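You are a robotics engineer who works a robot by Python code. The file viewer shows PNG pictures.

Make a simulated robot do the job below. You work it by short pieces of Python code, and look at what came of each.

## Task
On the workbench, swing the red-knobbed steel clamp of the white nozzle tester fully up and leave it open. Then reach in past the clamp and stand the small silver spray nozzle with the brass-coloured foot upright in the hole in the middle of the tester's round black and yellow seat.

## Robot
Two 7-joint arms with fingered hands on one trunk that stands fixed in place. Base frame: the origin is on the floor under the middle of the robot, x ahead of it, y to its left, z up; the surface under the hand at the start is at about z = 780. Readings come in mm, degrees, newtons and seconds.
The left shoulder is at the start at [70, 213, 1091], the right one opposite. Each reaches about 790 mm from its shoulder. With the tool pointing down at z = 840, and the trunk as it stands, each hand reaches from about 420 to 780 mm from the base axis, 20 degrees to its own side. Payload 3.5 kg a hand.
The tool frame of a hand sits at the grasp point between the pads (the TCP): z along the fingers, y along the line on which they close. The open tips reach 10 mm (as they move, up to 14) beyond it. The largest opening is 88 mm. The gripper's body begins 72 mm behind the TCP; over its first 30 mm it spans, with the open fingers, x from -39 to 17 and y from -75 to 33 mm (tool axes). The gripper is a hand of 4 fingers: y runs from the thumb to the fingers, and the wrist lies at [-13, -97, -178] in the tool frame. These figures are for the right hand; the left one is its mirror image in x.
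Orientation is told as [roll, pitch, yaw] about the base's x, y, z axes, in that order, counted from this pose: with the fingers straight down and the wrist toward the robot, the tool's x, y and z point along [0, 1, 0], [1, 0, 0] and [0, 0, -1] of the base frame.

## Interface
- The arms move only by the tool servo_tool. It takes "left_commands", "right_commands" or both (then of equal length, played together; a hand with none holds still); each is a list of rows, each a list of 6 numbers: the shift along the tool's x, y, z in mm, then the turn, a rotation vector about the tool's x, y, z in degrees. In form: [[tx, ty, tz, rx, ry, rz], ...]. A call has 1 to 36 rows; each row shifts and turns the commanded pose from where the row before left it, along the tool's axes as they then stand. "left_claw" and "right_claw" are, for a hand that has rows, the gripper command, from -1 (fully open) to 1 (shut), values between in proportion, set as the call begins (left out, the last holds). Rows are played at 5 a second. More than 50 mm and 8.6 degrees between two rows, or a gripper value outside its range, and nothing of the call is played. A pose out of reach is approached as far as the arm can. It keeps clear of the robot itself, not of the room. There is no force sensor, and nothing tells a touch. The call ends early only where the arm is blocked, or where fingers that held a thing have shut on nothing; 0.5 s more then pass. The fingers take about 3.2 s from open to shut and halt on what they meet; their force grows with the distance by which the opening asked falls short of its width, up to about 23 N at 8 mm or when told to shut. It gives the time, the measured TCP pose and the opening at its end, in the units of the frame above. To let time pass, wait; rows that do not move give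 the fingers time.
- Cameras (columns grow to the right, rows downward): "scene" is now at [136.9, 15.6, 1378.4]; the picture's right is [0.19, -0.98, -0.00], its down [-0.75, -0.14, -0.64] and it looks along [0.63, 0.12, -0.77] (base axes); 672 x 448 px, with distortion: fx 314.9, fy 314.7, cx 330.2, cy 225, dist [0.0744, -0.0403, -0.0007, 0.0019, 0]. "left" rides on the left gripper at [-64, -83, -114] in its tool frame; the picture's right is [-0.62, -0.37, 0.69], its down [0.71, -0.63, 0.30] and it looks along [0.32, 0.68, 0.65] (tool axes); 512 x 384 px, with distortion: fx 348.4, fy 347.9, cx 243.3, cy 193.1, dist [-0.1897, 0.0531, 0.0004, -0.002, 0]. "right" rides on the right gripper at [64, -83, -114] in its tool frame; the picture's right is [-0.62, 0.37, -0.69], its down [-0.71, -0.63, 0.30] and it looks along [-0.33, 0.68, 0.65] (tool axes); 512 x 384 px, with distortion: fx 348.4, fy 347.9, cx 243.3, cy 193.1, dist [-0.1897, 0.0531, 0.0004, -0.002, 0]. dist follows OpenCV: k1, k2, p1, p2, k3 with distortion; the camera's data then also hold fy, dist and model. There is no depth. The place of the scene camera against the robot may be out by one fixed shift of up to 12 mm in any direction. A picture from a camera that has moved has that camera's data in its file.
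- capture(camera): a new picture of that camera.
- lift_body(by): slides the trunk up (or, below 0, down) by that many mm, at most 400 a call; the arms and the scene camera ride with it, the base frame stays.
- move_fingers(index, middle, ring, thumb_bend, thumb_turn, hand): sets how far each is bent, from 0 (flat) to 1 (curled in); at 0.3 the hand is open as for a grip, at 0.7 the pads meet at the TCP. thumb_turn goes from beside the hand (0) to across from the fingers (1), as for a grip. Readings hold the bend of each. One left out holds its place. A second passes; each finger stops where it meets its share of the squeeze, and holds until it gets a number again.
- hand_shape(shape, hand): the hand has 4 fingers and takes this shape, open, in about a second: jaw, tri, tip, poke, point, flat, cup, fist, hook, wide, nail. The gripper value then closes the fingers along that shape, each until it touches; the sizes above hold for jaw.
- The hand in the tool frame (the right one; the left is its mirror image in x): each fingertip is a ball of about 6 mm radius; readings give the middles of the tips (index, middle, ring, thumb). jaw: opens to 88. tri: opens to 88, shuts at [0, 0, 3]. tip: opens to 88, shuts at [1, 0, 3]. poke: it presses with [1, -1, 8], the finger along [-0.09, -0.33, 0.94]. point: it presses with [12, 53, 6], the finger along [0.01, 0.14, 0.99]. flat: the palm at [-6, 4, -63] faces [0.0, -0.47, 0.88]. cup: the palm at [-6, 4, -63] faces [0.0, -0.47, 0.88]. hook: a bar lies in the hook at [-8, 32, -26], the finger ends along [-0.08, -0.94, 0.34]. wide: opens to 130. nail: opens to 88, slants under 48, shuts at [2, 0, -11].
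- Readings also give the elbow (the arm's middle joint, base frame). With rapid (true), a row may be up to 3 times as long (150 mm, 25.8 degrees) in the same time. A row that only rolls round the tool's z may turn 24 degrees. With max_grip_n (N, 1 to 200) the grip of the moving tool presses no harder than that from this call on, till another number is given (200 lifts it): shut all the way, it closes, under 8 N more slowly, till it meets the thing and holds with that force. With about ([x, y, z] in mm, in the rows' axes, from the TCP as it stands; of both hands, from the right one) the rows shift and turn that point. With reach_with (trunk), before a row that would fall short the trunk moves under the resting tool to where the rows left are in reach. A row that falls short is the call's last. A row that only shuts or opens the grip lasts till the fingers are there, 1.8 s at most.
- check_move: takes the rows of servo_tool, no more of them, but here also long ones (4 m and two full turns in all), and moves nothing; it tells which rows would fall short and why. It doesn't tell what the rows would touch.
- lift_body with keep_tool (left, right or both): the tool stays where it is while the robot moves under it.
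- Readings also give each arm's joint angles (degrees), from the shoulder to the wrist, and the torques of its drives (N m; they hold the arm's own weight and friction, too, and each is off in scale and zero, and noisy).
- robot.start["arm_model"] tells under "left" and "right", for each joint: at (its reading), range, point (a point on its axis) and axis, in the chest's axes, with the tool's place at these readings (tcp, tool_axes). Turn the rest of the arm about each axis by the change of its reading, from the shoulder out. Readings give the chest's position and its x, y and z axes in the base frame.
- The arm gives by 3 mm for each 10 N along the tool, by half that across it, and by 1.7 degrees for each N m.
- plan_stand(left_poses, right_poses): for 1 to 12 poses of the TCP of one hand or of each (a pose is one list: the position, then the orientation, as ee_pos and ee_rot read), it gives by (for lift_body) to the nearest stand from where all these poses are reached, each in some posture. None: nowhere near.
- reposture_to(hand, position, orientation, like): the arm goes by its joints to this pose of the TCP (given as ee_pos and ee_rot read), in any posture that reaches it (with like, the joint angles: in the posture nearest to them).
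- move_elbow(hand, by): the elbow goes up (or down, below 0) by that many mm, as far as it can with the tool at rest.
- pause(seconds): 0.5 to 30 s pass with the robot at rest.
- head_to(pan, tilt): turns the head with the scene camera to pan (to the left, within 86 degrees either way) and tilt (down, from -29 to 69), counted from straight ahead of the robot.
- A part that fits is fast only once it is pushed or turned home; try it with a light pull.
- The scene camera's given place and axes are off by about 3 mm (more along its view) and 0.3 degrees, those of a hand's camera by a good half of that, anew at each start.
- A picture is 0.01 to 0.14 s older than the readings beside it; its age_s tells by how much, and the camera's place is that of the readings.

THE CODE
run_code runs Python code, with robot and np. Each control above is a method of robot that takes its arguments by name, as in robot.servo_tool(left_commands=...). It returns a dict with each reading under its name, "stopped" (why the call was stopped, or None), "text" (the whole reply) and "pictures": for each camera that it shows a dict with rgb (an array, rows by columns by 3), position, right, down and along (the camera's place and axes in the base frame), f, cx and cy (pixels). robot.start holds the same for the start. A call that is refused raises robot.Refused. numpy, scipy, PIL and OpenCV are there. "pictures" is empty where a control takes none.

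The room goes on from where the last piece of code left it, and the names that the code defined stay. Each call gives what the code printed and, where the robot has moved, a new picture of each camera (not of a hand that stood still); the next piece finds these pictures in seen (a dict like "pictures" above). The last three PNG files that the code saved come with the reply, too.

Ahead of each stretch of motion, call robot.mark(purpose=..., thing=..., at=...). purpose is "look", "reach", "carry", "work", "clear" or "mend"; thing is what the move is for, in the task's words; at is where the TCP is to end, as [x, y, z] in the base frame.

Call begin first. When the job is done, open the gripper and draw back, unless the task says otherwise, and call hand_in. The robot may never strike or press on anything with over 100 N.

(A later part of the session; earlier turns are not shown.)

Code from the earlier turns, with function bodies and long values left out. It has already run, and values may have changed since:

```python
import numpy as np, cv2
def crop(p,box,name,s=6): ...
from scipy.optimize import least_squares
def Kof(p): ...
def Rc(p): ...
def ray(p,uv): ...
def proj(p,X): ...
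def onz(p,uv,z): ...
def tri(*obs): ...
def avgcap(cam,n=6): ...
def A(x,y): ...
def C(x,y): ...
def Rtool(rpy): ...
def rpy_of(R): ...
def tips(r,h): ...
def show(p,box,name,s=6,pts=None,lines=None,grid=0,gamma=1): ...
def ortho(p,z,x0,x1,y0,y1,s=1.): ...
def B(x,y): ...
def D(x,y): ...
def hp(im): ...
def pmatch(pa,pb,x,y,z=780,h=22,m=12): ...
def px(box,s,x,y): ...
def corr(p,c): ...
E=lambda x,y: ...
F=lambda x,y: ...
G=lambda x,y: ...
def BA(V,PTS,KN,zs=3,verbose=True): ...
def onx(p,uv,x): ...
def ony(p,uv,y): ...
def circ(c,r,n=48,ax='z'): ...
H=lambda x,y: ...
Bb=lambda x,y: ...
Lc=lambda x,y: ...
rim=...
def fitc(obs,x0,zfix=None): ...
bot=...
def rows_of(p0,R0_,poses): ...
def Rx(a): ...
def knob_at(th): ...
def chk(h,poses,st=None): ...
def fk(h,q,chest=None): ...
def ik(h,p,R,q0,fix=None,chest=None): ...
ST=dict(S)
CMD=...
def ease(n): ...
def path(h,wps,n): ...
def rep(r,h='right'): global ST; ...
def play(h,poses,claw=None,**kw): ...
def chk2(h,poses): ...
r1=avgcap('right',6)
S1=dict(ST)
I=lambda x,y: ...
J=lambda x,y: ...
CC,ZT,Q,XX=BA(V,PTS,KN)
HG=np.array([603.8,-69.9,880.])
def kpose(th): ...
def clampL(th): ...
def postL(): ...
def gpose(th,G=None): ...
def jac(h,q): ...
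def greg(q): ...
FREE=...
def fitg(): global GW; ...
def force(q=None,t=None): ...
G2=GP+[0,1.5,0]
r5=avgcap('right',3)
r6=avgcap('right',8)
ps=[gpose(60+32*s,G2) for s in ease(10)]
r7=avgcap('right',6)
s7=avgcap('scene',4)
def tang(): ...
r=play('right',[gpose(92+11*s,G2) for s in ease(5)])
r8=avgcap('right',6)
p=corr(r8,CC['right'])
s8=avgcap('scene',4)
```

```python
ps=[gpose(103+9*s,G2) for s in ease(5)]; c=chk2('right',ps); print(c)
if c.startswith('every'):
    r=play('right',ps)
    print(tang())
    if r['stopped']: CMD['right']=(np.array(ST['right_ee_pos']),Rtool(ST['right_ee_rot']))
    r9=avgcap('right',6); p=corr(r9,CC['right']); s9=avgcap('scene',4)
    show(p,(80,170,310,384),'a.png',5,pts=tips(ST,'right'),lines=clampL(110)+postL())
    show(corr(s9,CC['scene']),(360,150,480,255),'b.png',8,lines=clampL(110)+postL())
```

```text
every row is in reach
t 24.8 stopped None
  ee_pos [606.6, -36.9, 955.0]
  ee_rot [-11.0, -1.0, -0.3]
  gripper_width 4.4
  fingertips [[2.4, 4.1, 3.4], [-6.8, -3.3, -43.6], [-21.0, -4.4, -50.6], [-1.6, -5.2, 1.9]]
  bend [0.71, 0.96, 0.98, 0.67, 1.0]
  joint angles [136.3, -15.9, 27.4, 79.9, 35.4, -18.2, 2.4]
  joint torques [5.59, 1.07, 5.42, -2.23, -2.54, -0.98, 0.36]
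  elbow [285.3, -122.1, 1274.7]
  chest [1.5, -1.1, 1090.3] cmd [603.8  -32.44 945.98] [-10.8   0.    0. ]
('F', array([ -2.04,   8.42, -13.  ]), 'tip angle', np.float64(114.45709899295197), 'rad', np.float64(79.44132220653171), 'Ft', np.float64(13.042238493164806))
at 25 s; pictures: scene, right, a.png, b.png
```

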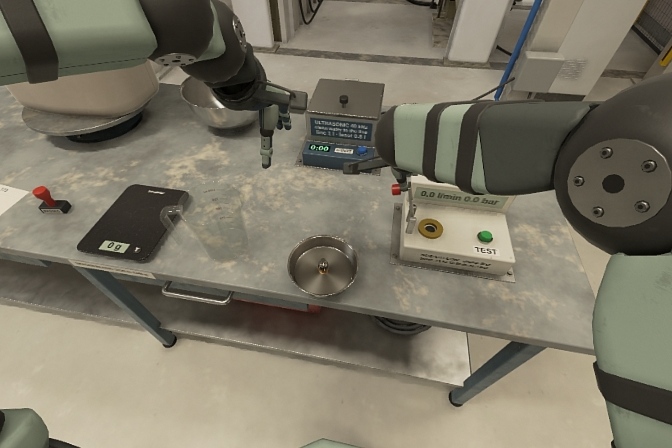

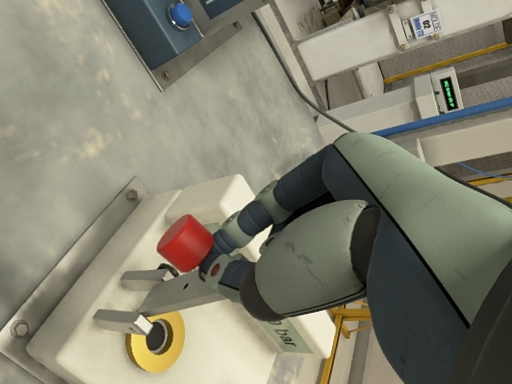

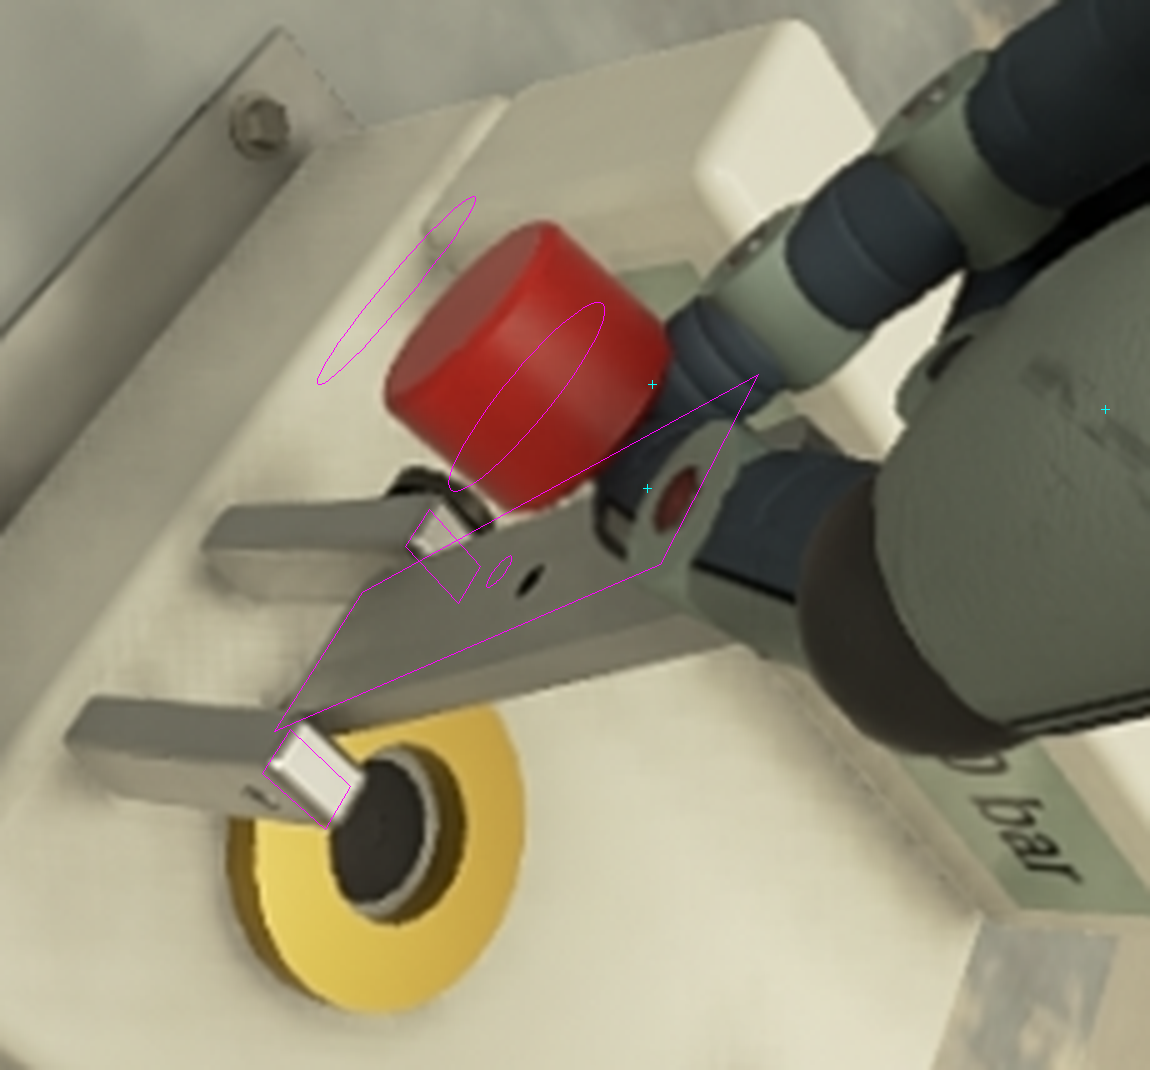

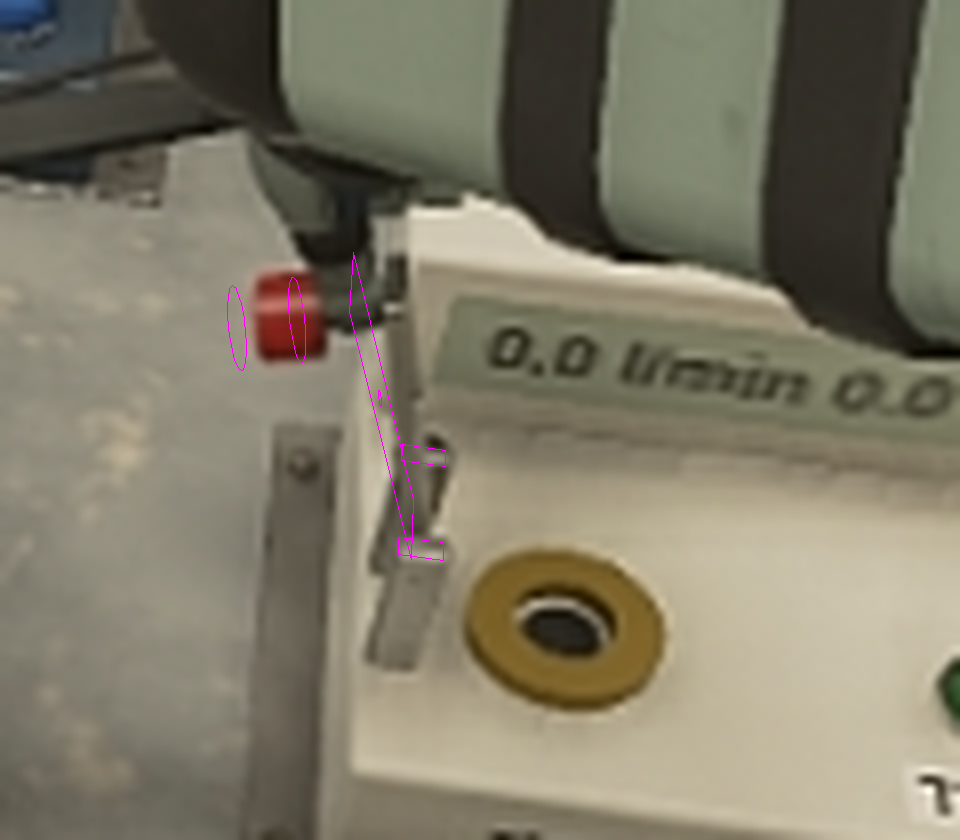

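```python
save=CMD['right']
rel=path('right',[((604.3,-39.5,957.5),[-8,0,0])],3)
CMD['right']=rel[-1]
up=path('right',[((603,-36,985),[-5,0,3]),((560,15,975),[-1,0,18]),((505,90,905),[0,0,32]),((495,102,866),[0,0,35])],18)
CMD['right']=save
for p_,R_ in up: print(p_,rpy_of(R_))
print(chk2('right',rel+up+[(np.array([495,102,803.]),Rtool([0,0,35])),(np.array([495,102,880.]),Rtool([0,0,35])),(np.array([510,-110,900.]),Rtool([0,0,10])),(np.array([604,-115,890.]),Rtool([0,0,0])),(np.array([604,-115,862.]),Rtool([0,0,0]))]))
```

```text
[604.39 -39.45 959.73] [-7.79  0.01  0.21]
[604.62 -39.23 966.27] [-7.17  0.02  0.83]
[604.52 -38.4  976.12] [-6.16  0.02  1.84]
[602.51 -35.34 986.19] [-4.89  0.01  3.43]
[596.   -27.39 991.38] [-3.96  0.1   6.9 ]
[584.35 -13.79 989.43] [-2.89  0.13 10.93]
[569.     4.18 981.13] [-1.7   0.08 15.38]
[553.16  23.48 970.01] [-0.92  0.01 19.15]
[539.31  41.5  958.72] [-0.73  0.02 21.8 ]
[527.79  57.4  947.04] [-0.54  0.03 24.45]
[518.56  70.67 934.63] [-0.36  0.03 27.02]
[511.37  81.1  921.43] [-0.18  0.02 29.43]
[505.9   88.79 907.71] [-0.03  0.   31.6 ]
[501.82  94.08 894.24] [ 0.    0.   32.88]
[498.81  97.68 882.44] [ 0.    0.   33.79]
[496.7  100.09 873.45] [ 0.    0.   34.45]
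[495.43 101.52 867.88] [ 0.    0.   34.86]
[495. 102. 866.] [ 0.  0. 35.]
every row is in reach
at 25 s; pictures: scene
```

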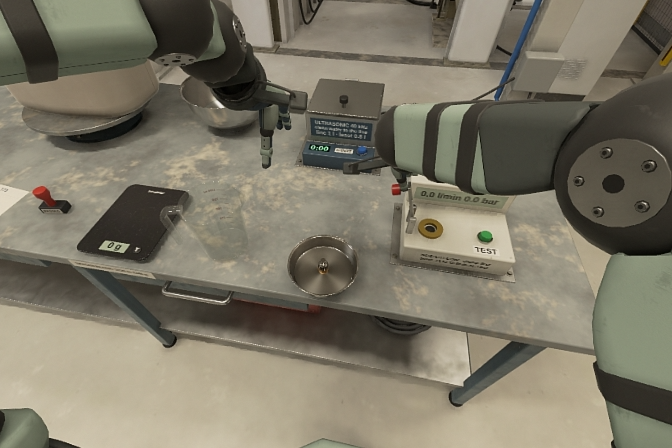

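```python
robot.mark(purpose='clear',thing='red-knobbed steel clamp',at=[604.3,-39.5,958.])
r=play('right',path('right',[((604.3,-39.5,958),[-8,0,0])],5),claw=-0.05)
print(force())
r10=avgcap('right',4); p=corr(r10,CC['right']); s10=avgcap('scene',4)
show(p,(80,170,310,384),'a.png',5,pts=tips(ST,'right'),lines=clampL(105)+postL())
```

```text
t 26.2 stopped None
  ee_pos [605.0, -38.2, 959.9]
  ee_rot [-8.4, 0.1, 0.1]
  gripper_width 46.6
  fingertips [[0.1, 29.0, 3.2], [-7.7, -2.7, -38.1], [-21.2, -4.5, -47.4], [0.1, -30.0, 3.5]]
  bend [0.49, 0.93, 0.95, 0.48, 1.0]
  joint angles [136.1, -11.1, 31.2, 81.4, 37.3, -16.7, -0.2]
  joint torques [13.93, 3.95, 1.52, -5.76, 0.16, 0.35, 0.16]
  elbow [287.2, -141.6, 1280.3]
  chest [3.2, 1.3, 1090.4] cmd [604.3 -39.5 958. ] [-8.  0.  0.]
[-1.26 -0.17  1.46]
at 26 s; pictures: scene, right, a.png
```

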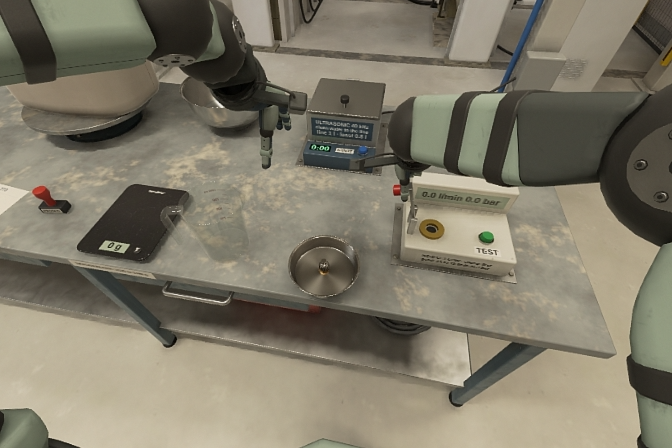

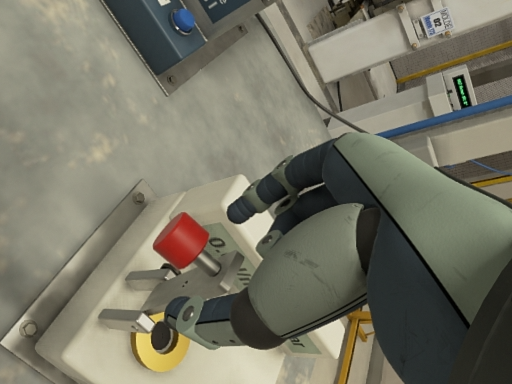

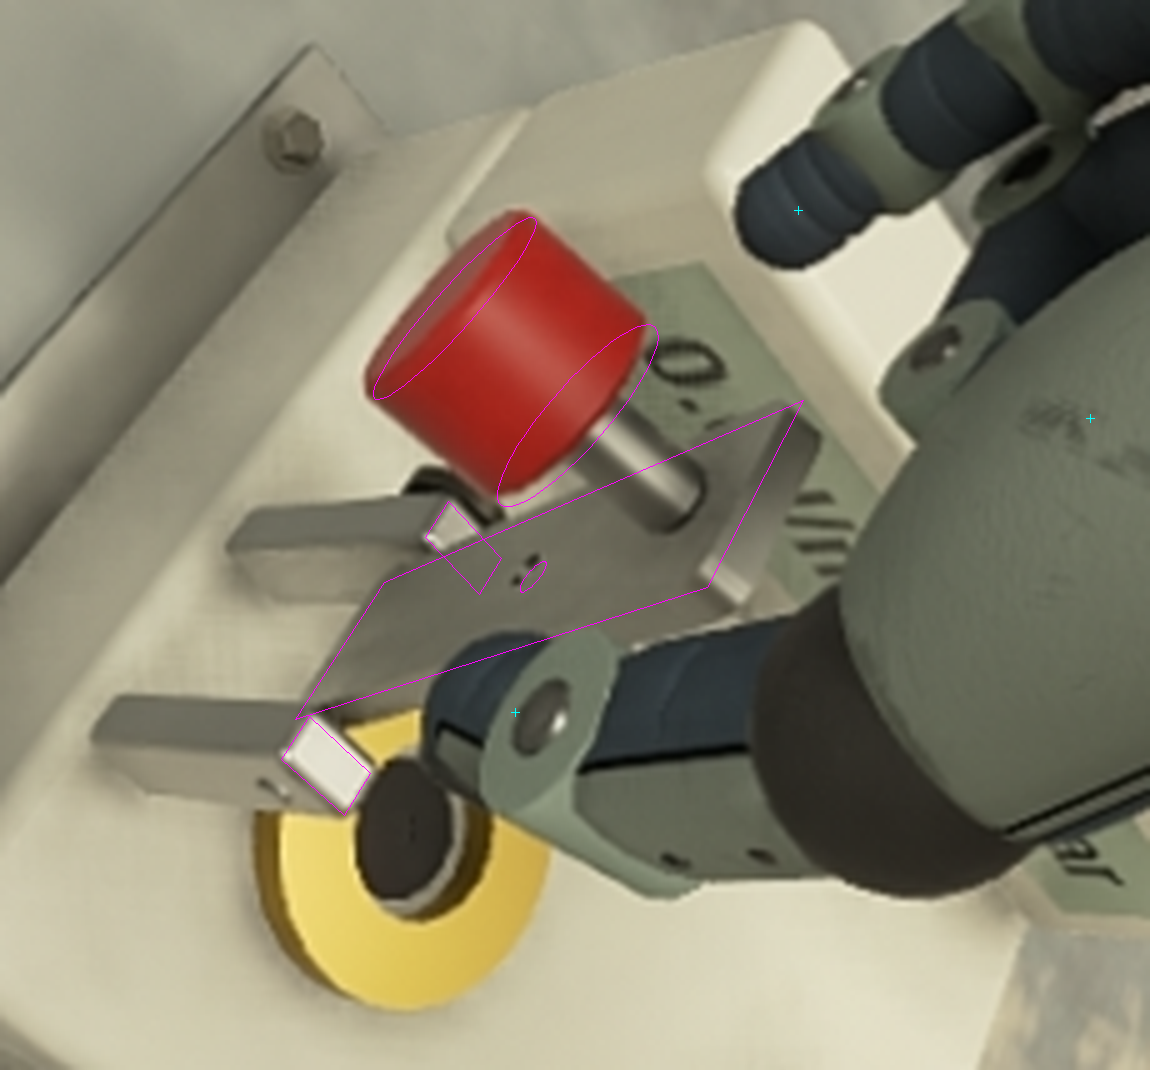

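```python
up=path('right',[((603.5,-36,987),[-5,0,3]),((560,15,977),[-1,0,18]),((505,90,905),[0,0,32]),((495,102,862),[0,0,35])],18)
c=chk2('right',up); print(c)
if c.startswith('every'):
    robot.mark(purpose='reach',thing='small silver spray nozzle',at=[495.,102.,805.])
    r=play('right',up)
    FREE.append((ST['right_joint angles'],ST['right_joint torques'])); FREE.append(([136.1,-11.1,31.2,81.4,37.3,-16.7,-0.2],[13.93,3.95,1.52,-5.76,0.16,0.35,0.16])); fitg()
    r11=avgcap('right',8); S11=dict(ST); p=corr(r11,CC['right'])
    u=proj(p,[495,102,800])[0].astype(int); bx=(u[0]-50,u[1]-50,u[0]+50,u[1]+50); print(bx)
    show(p,bx,'a.png',10,grid=10,gamma=.8)
```

```text
every row is in reach
t 30.9 stopped None
  ee_pos [495.4, 100.5, 864.3]
  ee_rot [0.2, 0.1, 34.8]
  gripper_width 46.6
  fingertips [[0.1, 29.0, 3.2], [-7.7, -2.7, -38.1], [-21.2, -4.5, -47.4], [0.1, -30.0, 3.5]]
  bend [0.49, 0.93, 0.95, 0.48, 1.0]
  joint angles [130.0, -13.2, 39.1, 97.2, 17.4, 3.8, -11.6]
  joint torques [12.53, 4.98, 2.42, -4.6, -0.4, 0.43, 0.11]
  elbow [299.7, -125.4, 1254.2]
  chest [2.9, 1.2, 1090.4] cmd [495. 102. 862.] [ 0.  0. 35.]
(np.int64(96), np.int64(222), np.int64(196), np.int64(322))
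at 31 s; pictures: scene, right, a.png
```

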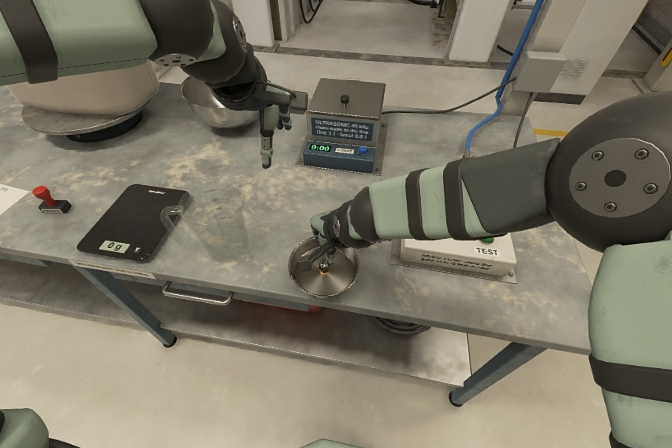

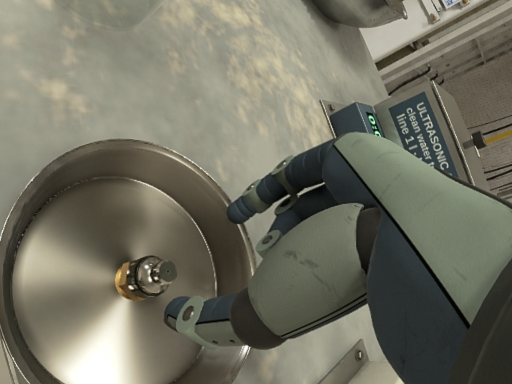

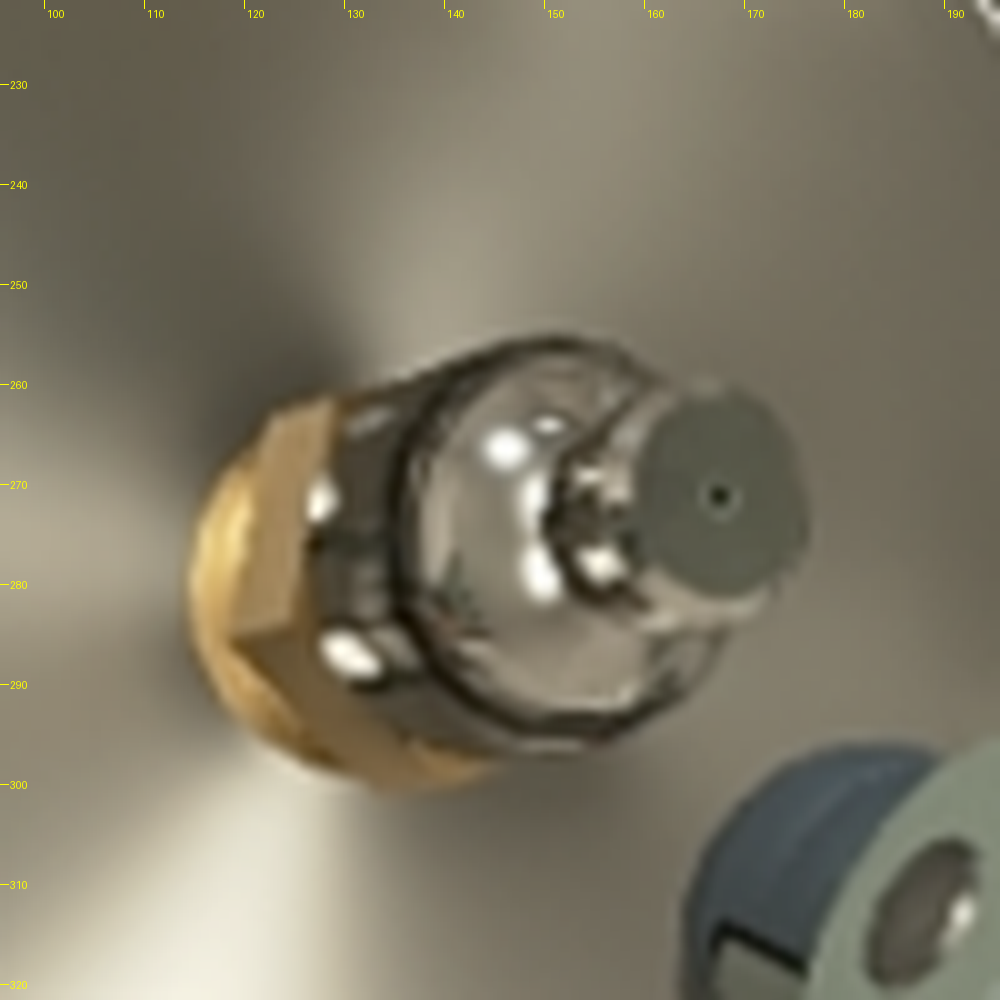

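```python
Kk=lambda x,y:px((96,222),10,x,y)
q11=corr(r11,CC['right']); qs=Q['sc']
top=Kk(719,495); foot=[Kk(*u) for u in [(250,440),(205,500),(187,590),(205,680),(260,745),(330,780)]]
print('tri top',tri((q11,top),(qs,H(443,243))))
for z in (781,782,783,784,786):
    c,res=fitc([(q11,u) for u in foot],[495,102,z,11],z)
    o,d=ray(q11,top); t=np.dot(c[:2]-o[:2],d[:2])/np.dot(d[:2],d[:2]); print(z,c,res,o+t*d,'scene front',onz(qs,H(445,600),z))
# seat: subpixel edge of the yellow top face
from scipy.ndimage import map_coordinates
def ringedge(p,c,r0,r1,sign,angs):
    a=p['rgb'].astype(float); g=a[...,0]-a[...,2]; out=[]
    for t in np.radians(angs):
        rs=np.linspace(r0,r1,61); P=np.array(c)+rs[:,None]*[np.cos(t),np.sin(t),0]; uv=proj(p,P)
        v=map_coordinates(g,[uv[:,1],uv[:,0]],order=3); dv=sign*np.gradient(v); out.append(uv[np.argmax(dv)])
    return out
show(corr(r6,CC['right']),(135,295,225,384),'a.png',11,grid=10)
show(corr(r5,CC['right']),(130,280,230,360),'b.png',10,grid=10,gamma=.7)
```

```text
tri top (array([488.82, 100.  , 831.98]), [0.81, 0.81])
781 [494.71  99.65 781.    11.56] [ 0.03 -0.02 -0.09  0.13 -0.04 -0.01] [494.71  99.7  821.51] scene front [484.71 100.01 781.  ]
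782 [ 494.19   99.67 1713.17   11.51] [ 0.03 -0.02 -0.09  0.13 -0.04 -0.01] [494.19  99.72 822.3 ] scene front [484.13  99.87 782.  ]
783 [493.67  99.69 783.    11.45] [ 0.03 -0.02 -0.09  0.13 -0.04 -0.01] [493.67  99.74 823.1 ] scene front [483.56  99.73 783.  ]
784 [493.15  99.71 784.    11.39] [ 0.03 -0.02 -0.09  0.13 -0.04 -0.01] [493.15  99.76 823.89] scene front [482.98  99.59 784.  ]
786 [ 492.11   99.75 -148.52   11.27] [ 0.03 -0.02 -0.09  0.13 -0.04 -0.01] [492.11  99.8  825.48] scene front [481.82  99.32 786.  ]
at 31 s; pictures: a.png, b.png
```

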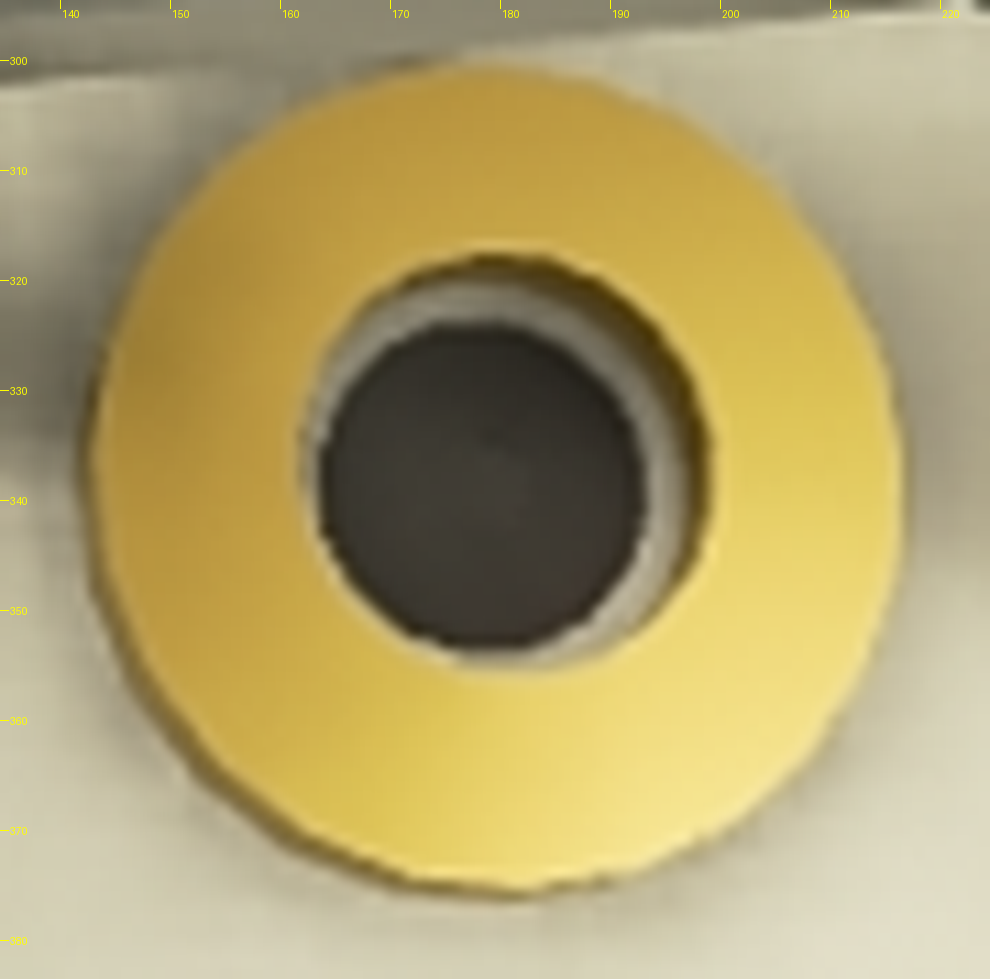

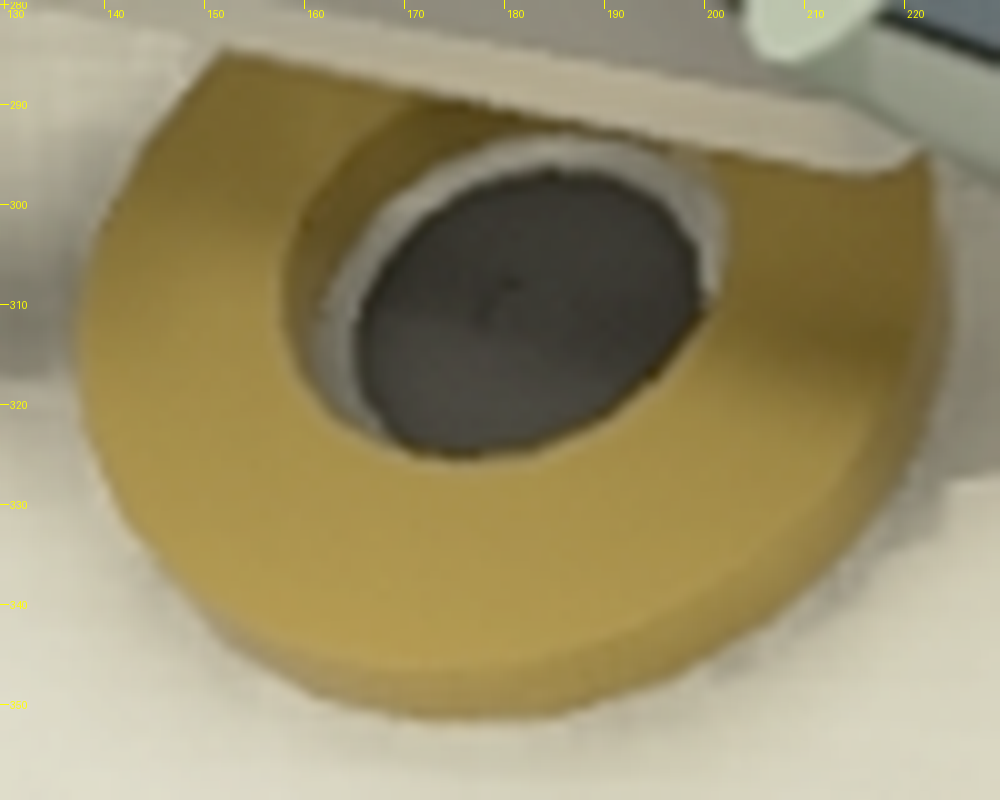

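```python
M6=lambda x,y:px((135,295),11,x,y); M5=lambda x,y:px((130,280),10,x,y); M7=lambda x,y:px((80,170),5,x,y)
q5,q6,q7,q8=[corr(x,CC['right']) for x in (r5,r6,r7,r8)]
in6=[(q6,M6(*u)) for u in [(500,251),(610,282),(685,360),(713,460),(690,570),(610,650),(510,673),(400,635),(325,545),(296,450),(330,345),(400,278)]]
in5=[(q5,M5(*u)) for u in [(420,98),(325,180),(280,295),(305,385),(380,445),(470,461),(590,425),(690,335),(729,230)]]
in7=[(q7,M7(*u)) for u in [(470,766),(530,795),(552,855),(530,925),(475,950),(415,918),(396,860),(418,790)]]
in8=[(q8,M7(*u)) for u in [(460,772),(513,800),(531,858),(510,925),(452,954),(405,920),(389,865),(410,795)]]
print('all',fitc(in5+in6+in7+in8,[603,-115,847,12.5]))
for n,o in [(5,in5),(6,in6),(7,in7),(8,in8)]: print(n,fitc(o,[603,-115,846,12.5],846)[0])
b6=[(q6,M6(*u)) for u in [(475,319),(590,365),(647,490),(600,605),(485,652),(318,480),(360,370)]]
b5=[(q5,M5(*u)) for u in [(355,350),(385,265),(460,198),(560,170),(660,200),(701,280)]]
print('black',fitc(b5+b6,[603,-115,841,10]))
f5=[(q5,M5(*u)) for u in [(320,330),(370,215),(460,155),(550,133)]]; f6=[(q6,M6(*u)) for u in [(480,282),(610,330),(683,470),(665,580)]]
print('floor',fitc(f5+f6,[603,-115,841,12.5]))
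print('5+6',fitc(in5+in6,[603,-115,847,12.5])[0])
NZ=np.array([494.0,99.7,782.5])
def nozL(b,R=np.eye(3)): return [b+circ((0,0,h),rr_)@R.T for h,rr_ in [(0,11.3),(11,10.5),(24,10.5),(40,5)]]
show(q11,(96,222,196,322),'a.png',10,lines=nozL(NZ),gamma=.8)
show(qs,(305,250,343,283),'b.png',24,lines=nozL(NZ),gamma=.7)
show(q11,(0,130,270,384),'c.png',4,lines=[circ((492,100,818),74.5),circ((492,100,782.5),66)])
```

```text
all (array([ 605.18, -114.82,  846.42,   13.38]), array([ 0.25,  0.03,  0.19,  0.18,  0.13,  0.12, -0.13, -0.08,  0.33,  0.13,  0.27,  0.25,  0.1 ,  0.13,  0.05, -0.05, -0.27, -0.41,  0.13, -0.05, -0.02,
        0.57,  0.59,  0.47,  0.11, -0.82, -0.95, -0.52,  0.53, -1.16, -1.53, -0.85,  0.29,  0.96,  0.48,  0.34,  0.22]))
5 [ 605.45 -114.53  846.     13.55]
6 [ 605.53 -114.95  847.02   13.43]
7 [ 606.16 -115.02  837.88   13.4 ]
8 [ 604.23 -115.07 -199.13   13.21]
black (array([ 605.19, -114.91,  839.62,   10.78]), array([ 0.22, -0.05, -0.21, -0.14,  0.02, -0.22,  0.14,  0.16,  0.21, -0.01, -0.09, -0.04,  0.03]))
floor (array([ 605.22, -114.96,  840.16,   13.29]), array([-0.11,  0.28, -0.09, -0.2 , -0.03,  0.16,  0.02, -0.03]))
5+6 [ 605.25 -114.87  846.6    13.45]
at 31 s; pictures: a.png, b.png, c.png
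```

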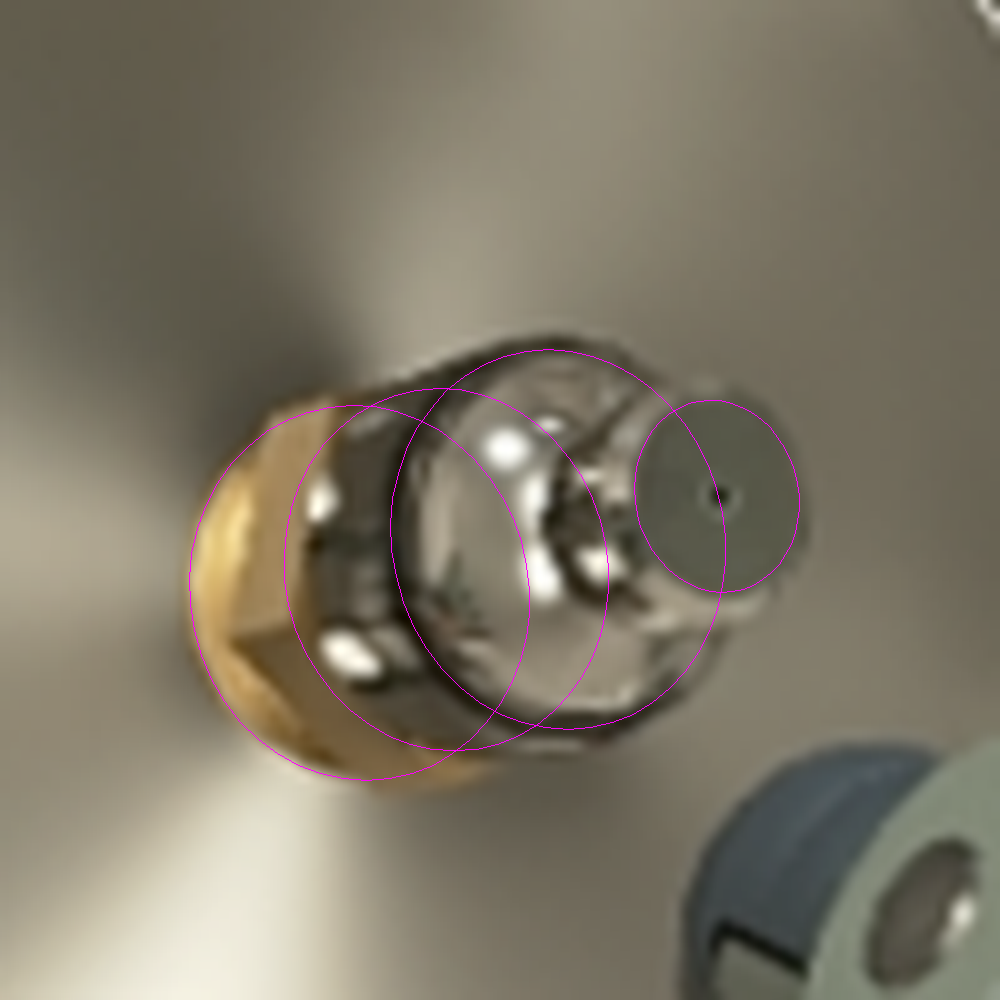

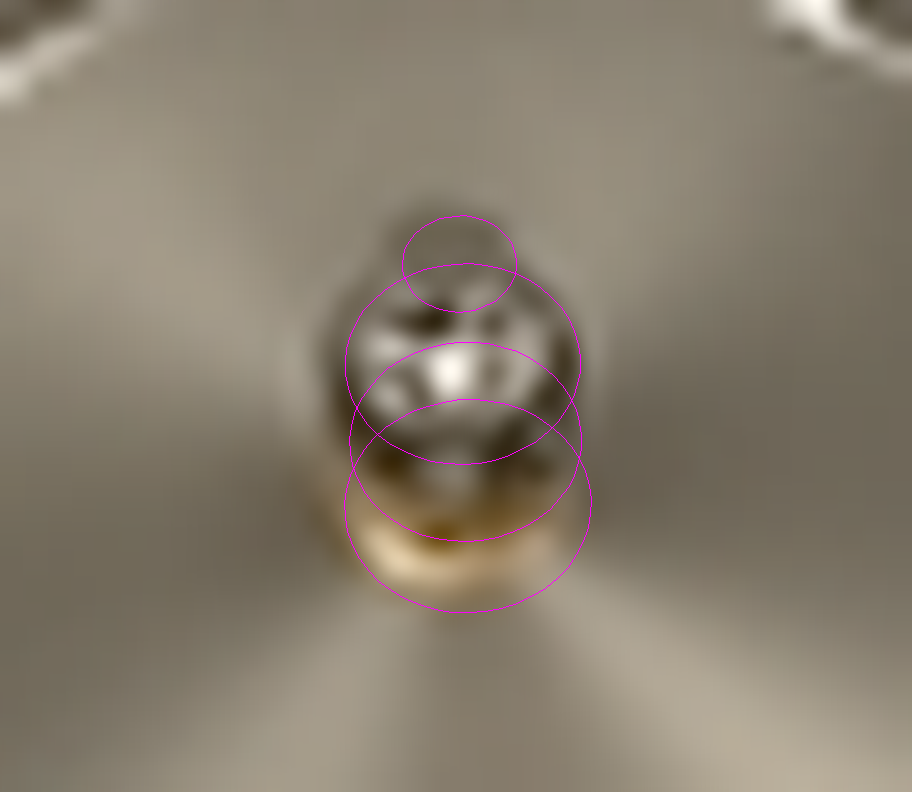

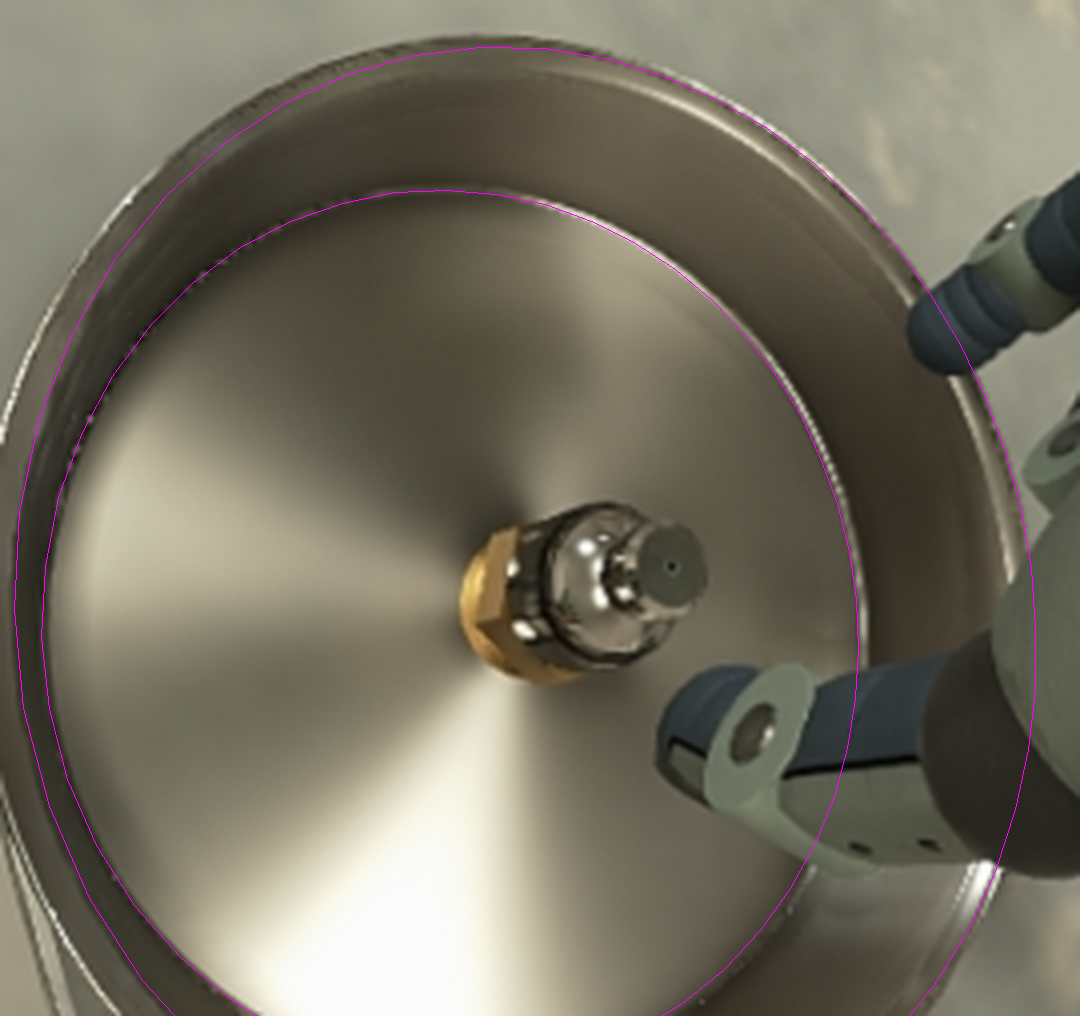

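```python
N=lambda x,y:px((0,130),4,x,y)
rim11=[(q11,N(*u)) for u in [(480,36),(250,103),(125,200),(40,315),(5,400),(700,78),(870,205),(985,400),(1025,540),(1003,870),(905,1012)]]
bot11=[(q11,N(*u)) for u in [(440,190),(200,277),(90,420),(47,620),(90,830),(200,965),(620,228),(770,360),(845,520),(864,630),(812,870),(700,1003)]]
print('rim',fitc(rim+rim11,[490,100,818,75]))
print('bot',fitc(bot+bot11,[490,100,785,66]))
print('rim sc',fitc(rim[:8]+rim11,[490,100,818,75])[0],'ll',fitc(rim[8:]+rim11,[490,100,818,75])[0])
print('bot sc',fitc(bot[:6]+bot11,[490,100,785,66])[0],'ll',fitc(bot[6:]+bot11,[490,100,785,66])[0])
for z in (782,785,788): print(z,fitc(bot11,[490,100,z,66],z)[0])
for z in (815,818,821): print(z,fitc(rim11,[490,100,z,75],z)[0])
for x,y in [(790,250),(790,160),(750,300),(700,230),(600,270),(690,300),(660,200),(485,230),(600,170)]:
    print(x,y,[None if m is None else (round(float(m[0]),2),m[1]) for m in (pmatch(Q['ll'],q11,x,y),pmatch(Q['sc'],q11,x,y))])
show(qs,(280,225,370,305),'a.png',10,lines=[circ((492,100,818),75),circ((492,100,782.5),66)])
show(Q['ll'],(430,190,512,370),'b.png',5,lines=[circ((492,100,818),75),circ((492,100,782.5),66)])
```

```text
rim (array([488.8 , 100.51, 820.62,  74.69]), array([-1.86, -0.1 , -0.23,  0.2 , -1.55, -0.7 , -0.56,  0.53, -0.02, -0.12,  0.67,  0.33,  0.98, -0.4 , -0.2 , -0.36,  0.26,  0.86,  0.8 ,  1.12,  1.33,
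       -0.25, -0.24,  1.22, -1.72]))
bot (array([489.05,  99.42, 789.86,  64.08]), array([ 0.53,  0.04,  0.34,  0.04, -0.06,  1.57, -0.34,  0.17, -0.96, -0.43, -0.24,  0.09,  0.48,  0.3 , -0.21, -0.04, -1.11,  0.77, -0.1 , -0.77, -0.36,
        0.11,  0.18]))
rim sc [487.55 100.26 822.31  74.12] ll [488.97 100.9  820.61  74.78]
bot sc [490.69  99.6  786.6   65.07] ll [488.74  99.71 790.61  63.7 ]
782 [493.14  99.6  782.    66.67]
785 [491.59  99.66 784.97  65.65]
788 [ 490.05   99.72 -147.63   64.63]
815 [492.4  100.95 815.    77.45]
818 [490.56 101.   816.24  76.02]
821 [488.71 101.05 820.95  74.59]
790 250 [(0.99, array([-2.27,  0.19,  0.  ])), (0.99, array([-2.18,  0.07,  0.  ]))]
790 160 [None, None]
750 300 [(0.99, array([-2.33, -0.26,  0.  ])), (0.99, array([-2.17, -0.27,  0.  ]))]
700 230 [(0.99, array([-1.92, -0.22,  0.  ])), (0.99, array([-1.85, -0.25,  0.  ]))]
600 270 [(0.98, array([-1.71, -0.62,  0.  ])), (0.97, array([-1.74, -0.52,  0.  ]))]
690 300 [(0.99, array([-1.96, -0.37,  0.  ])), (0.99, array([-1.96, -0.33,  0.  ]))]
660 200 [(0.99, array([-1.63, -0.2 ,  0.  ])), (0.99, array([-1.62,  0.03,  0.  ]))]
485 230 [(0.41, array([ 6.57, -2.53,  0.  ])), (0.99, array([-1.31, -0.57,  0.  ]))]
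600 170 [(0.62, array([-1.35,  1.17,  0.  ])), (0.53, array([-1.82,  1.02,  0.  ]))]
at 31 s; pictures: a.png, b.png
```

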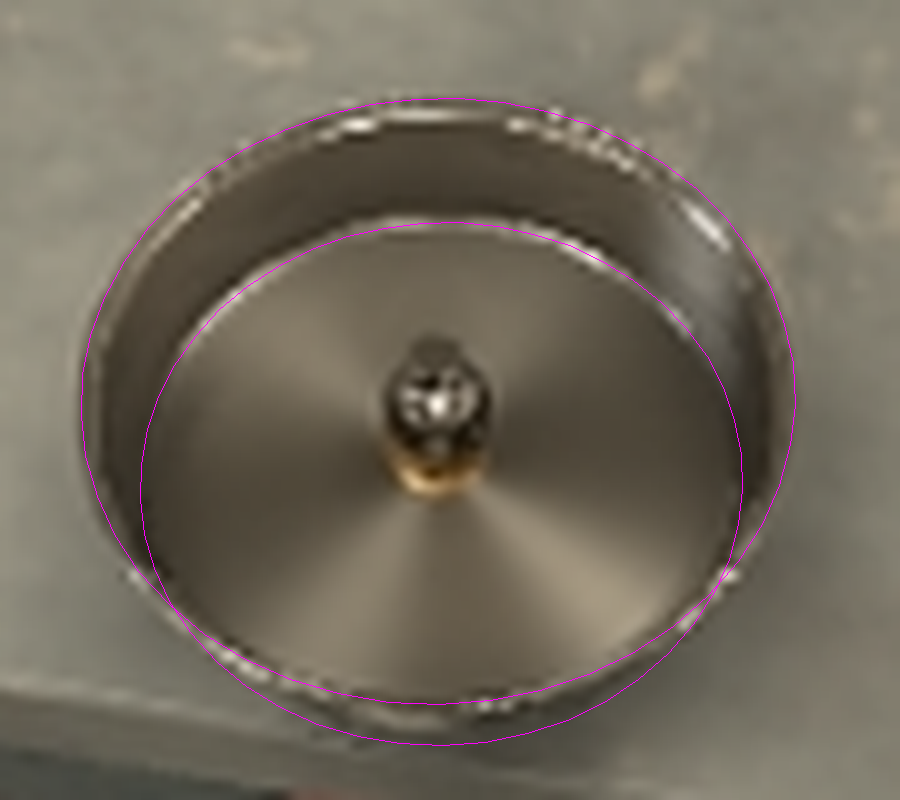

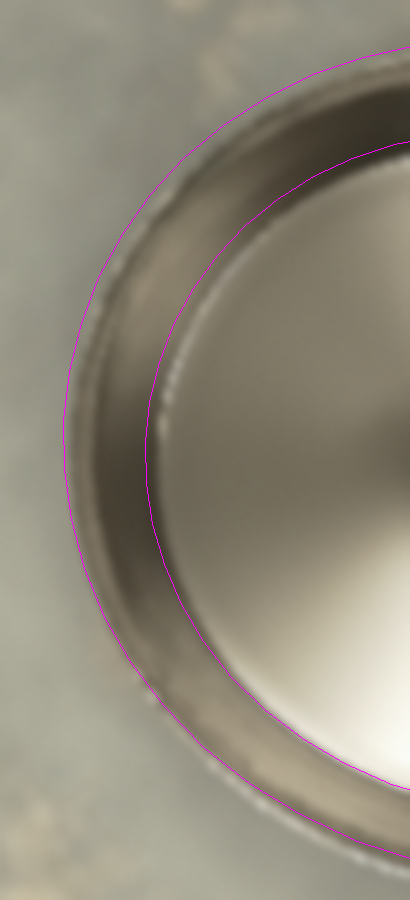

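```python
robot.mark(purpose='reach',thing='small silver spray nozzle',at=[491.5,100.5,808.])
r=robot.hand_shape(shape='tri',hand='right'); rep(r)
ft=np.array(r['right_fingertips']); xm=(ft[0,0]+ft[1,0])/2; print('xm',xm)
Rn=Rtool([0,0,35]); tgt=np.array([491.5,99.9,806.])-Rn@np.array([xm*.7,0,2.5])-np.array([0.2,-0.8,1.5])
r=play('right',path('right',[(tgt,Rn)],9),claw=0.1)
print(tips(ST,'right'))
r12=avgcap('right',8); S12=dict(ST); q12=corr(r12,CC['right'])
show(q12,(160,190,300,330),'a.png',8,grid=10,gamma=.8,pts=tips(ST,'right'))
```

```text
t 31.8 stopped None
  ee_pos [495.3, 100.6, 864.3]
  ee_rot [0.2, 0.1, 34.8]
  gripper_width 80.3
  fingertips [[7.1, 45.4, 3.1], [-8.1, 43.8, 4.3], [-21.2, -4.5, -47.4], [-0.1, -49.6, 1.1]]
  bend [0.32, 0.35, 0.95, 0.34, 0.98]
  joint angles [130.1, -13.2, 39.1, 97.2, 17.4, 3.8, -11.6]
  joint torques [12.3, 4.72, 2.85, -4.6, -0.33, 0.38, 0.12]
  elbow [299.7, -125.4, 1254.2]
  chest [2.9, 1.3, 1090.4] cmd [495. 102. 862.] [ 0.  0. 35.]
xm -0.5
t 34.2 stopped None
  ee_pos [491.6, 98.8, 807.0]
  ee_rot [0.2, 0.1, 34.8]
  gripper_width 38.6
  fingertips [[6.3, 25.4, 2.5], [-7.1, 25.2, 3.1], [-21.6, -6.1, -46.8], [-0.9, -27.3, 3.6]]
  bend [0.52, 0.52, 0.95, 0.52, 1.0]
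  joint angles [118.3, -11.0, 41.7, 95.1, 22.6, 11.6, -17.8]
  joint torques [12.53, 3.95, 3.53, -3.86, -0.48, 0.46, 0.08]
  elbow [329.4, -140.2, 1207.7]
  chest [3.0, 1.2, 1090.2] cmd [491.1  100.99 807.  ] [ 0.  0. 35.]
[[508.85 118.47 804.48]
 [516.33 107.36 803.83]
 [499.08  77.49 853.73]
 [469.68  82.49 803.44]]
at 34 s; pictures: scene, right, a.png
```

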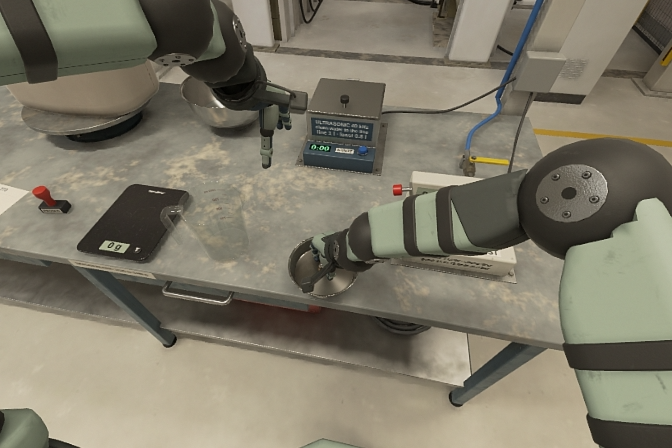

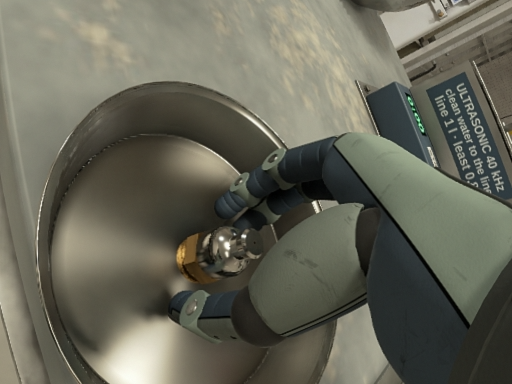

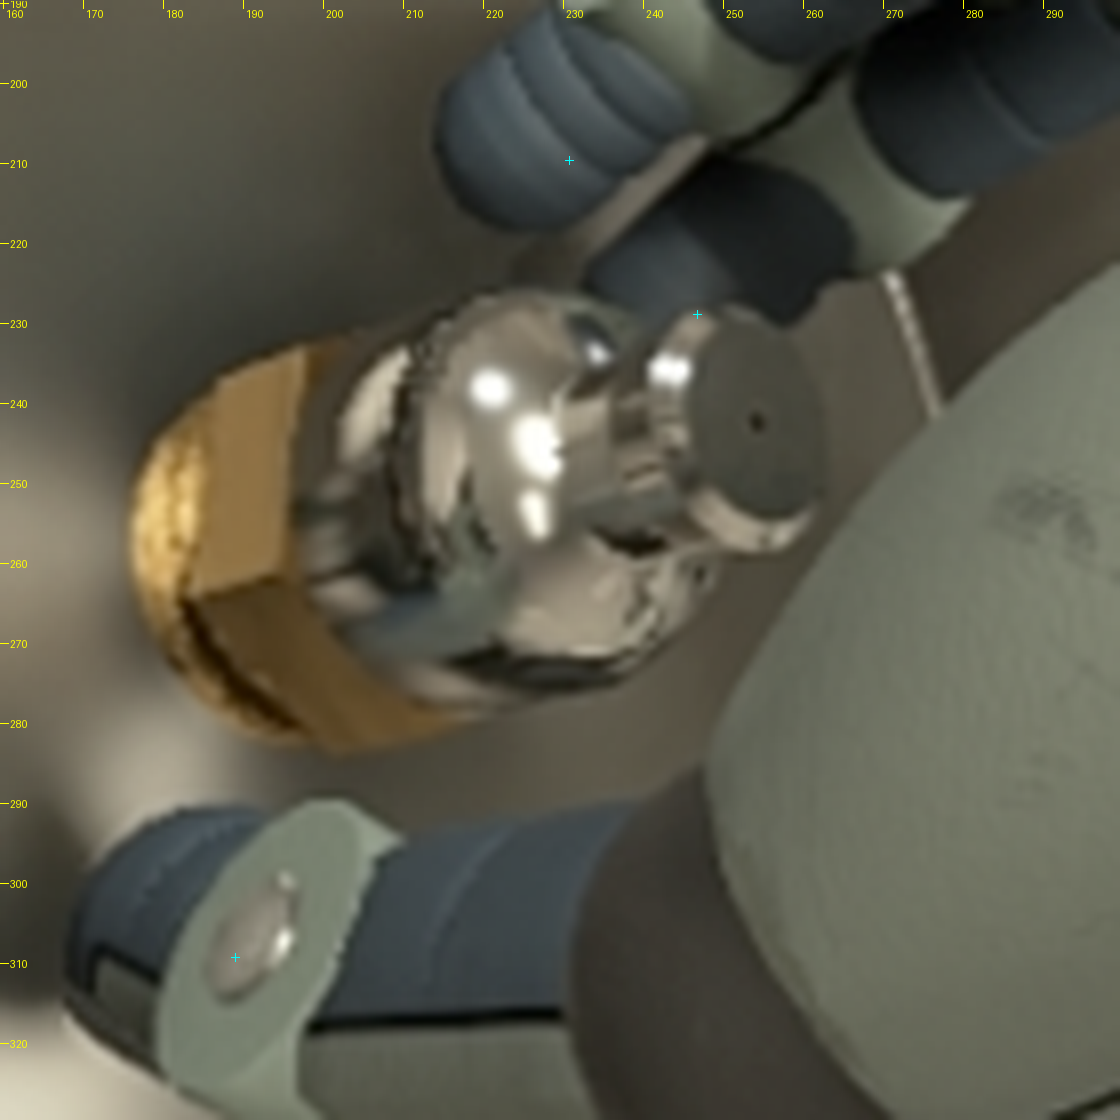

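```python
O=lambda x,y:px((160,190),8,x,y)
top12=O(757,421); foot12=[O(*u) for u in [(165,432),(135,490),(129,550),(145,625),(195,698),(260,740)]]
print('raw',tri((q11,top),(q12,top12)),tri((q11,Kk(233,637)),(q12,O(187,600))))
# refine the relative pose with bench texture
MM=[]
for x in range(450,800,35):
  for y in range(175,330,30):
    u=proj(q12,[x,y,780])[0]
    if not(12<u[0]<500 and 12<u[1]<125): continue
    m=pmatch(q11,q12,x,y,h=14,m=6)
    if m and m[0]>.95: MM.append((x,y,m))
print(len(MM),[(x,y,m[1][:2]) for x,y,m in MM[::3]])
def f(c):
    q=corr(q12,c[:6]); r=[c[:3]/.6,c[3:6]/.1,[(c[6]-780)/1.]]
    for x,y,m in MM: r.append((proj(q,onz(q11,m[2],c[6]))[0]-m[3])/.3)
    return np.concatenate(r)
s=least_squares(f,np.r_[np.zeros(6),780],loss='soft_l1'); print(s.x,s.cost); q12b=corr(q12,s.x[:6])
T,e=tri((q11,top),(q12b,top12)); print('top',T,e,'hex',tri((q11,Kk(233,637)),(q12b,O(187,600))),tri((q11,Kk(295,628)),(q12b,O(280,575))))
print('foot',fitc([(q11,u) for u in foot]+[(q12b,u) for u in foot12],[492,100,785,11.3]))
def totool(X,qb,q,st):
    Xc=(np.array(X)-qb['position'])@Rc(qb); Xw=q['position']+Rc(q)@Xc
    return Rtool(st['right_ee_rot']).T@(Xw-st['right_ee_pos'])
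print('top in tool',totool(T,q12b,q12,S12))
for rr_,st in ((r11,S11),(r12,S12),(r1,S1)): print('cam in tool',Rtool(st['right_ee_rot']).T@(rr_['position']-st['right_ee_pos']))
```

```text
raw (array([488.55, 100.25, 830.91]), [0.32, 0.32]) (array([478.42,  99.96, 796.3 ]), [0.25, 0.25])
24 [(520, 235, array([-0.49,  0.77])), (590, 265, array([-0.2 ,  0.83])), (625, 265, array([-0.43,  0.9 ])), (660, 265, array([-0.11,  0.89])), (695, 235, array([0.15, 0.77])), (730, 205, array([0.25, 0.85])), (730, 295, array([0.06, 0.91])), (765, 265, array([0.23, 0.71]))]
[  0.55   0.46   0.56  -0.01  -0.02  -0.02 780.05] 3.1878232662797226
top [487.82 100.02 832.03] [0.06, 0.06] hex (array([477.35,  99.74, 798.56]), [0.02, 0.02]) (array([476.03,  99.58, 808.6 ]), [0.11, 0.11])
foot (array([486.91, 100.02, 795.59,  10.54]), array([ 0.05, -0.05, -0.14,  0.1 ,  0.  ,  0.12, -0.08,  0.1 ,  0.09,  0.05, -0.15, -0.09]))
top in tool [  4.08  -2.72 -25.17]
cam in tool [  63.35  -83.95 -112.53]
cam in tool [  64.75  -84.2  -113.83]
cam in tool [  64.41  -83.98 -115.21]
at 34 s; pictures: none, as the robot has not moved
```

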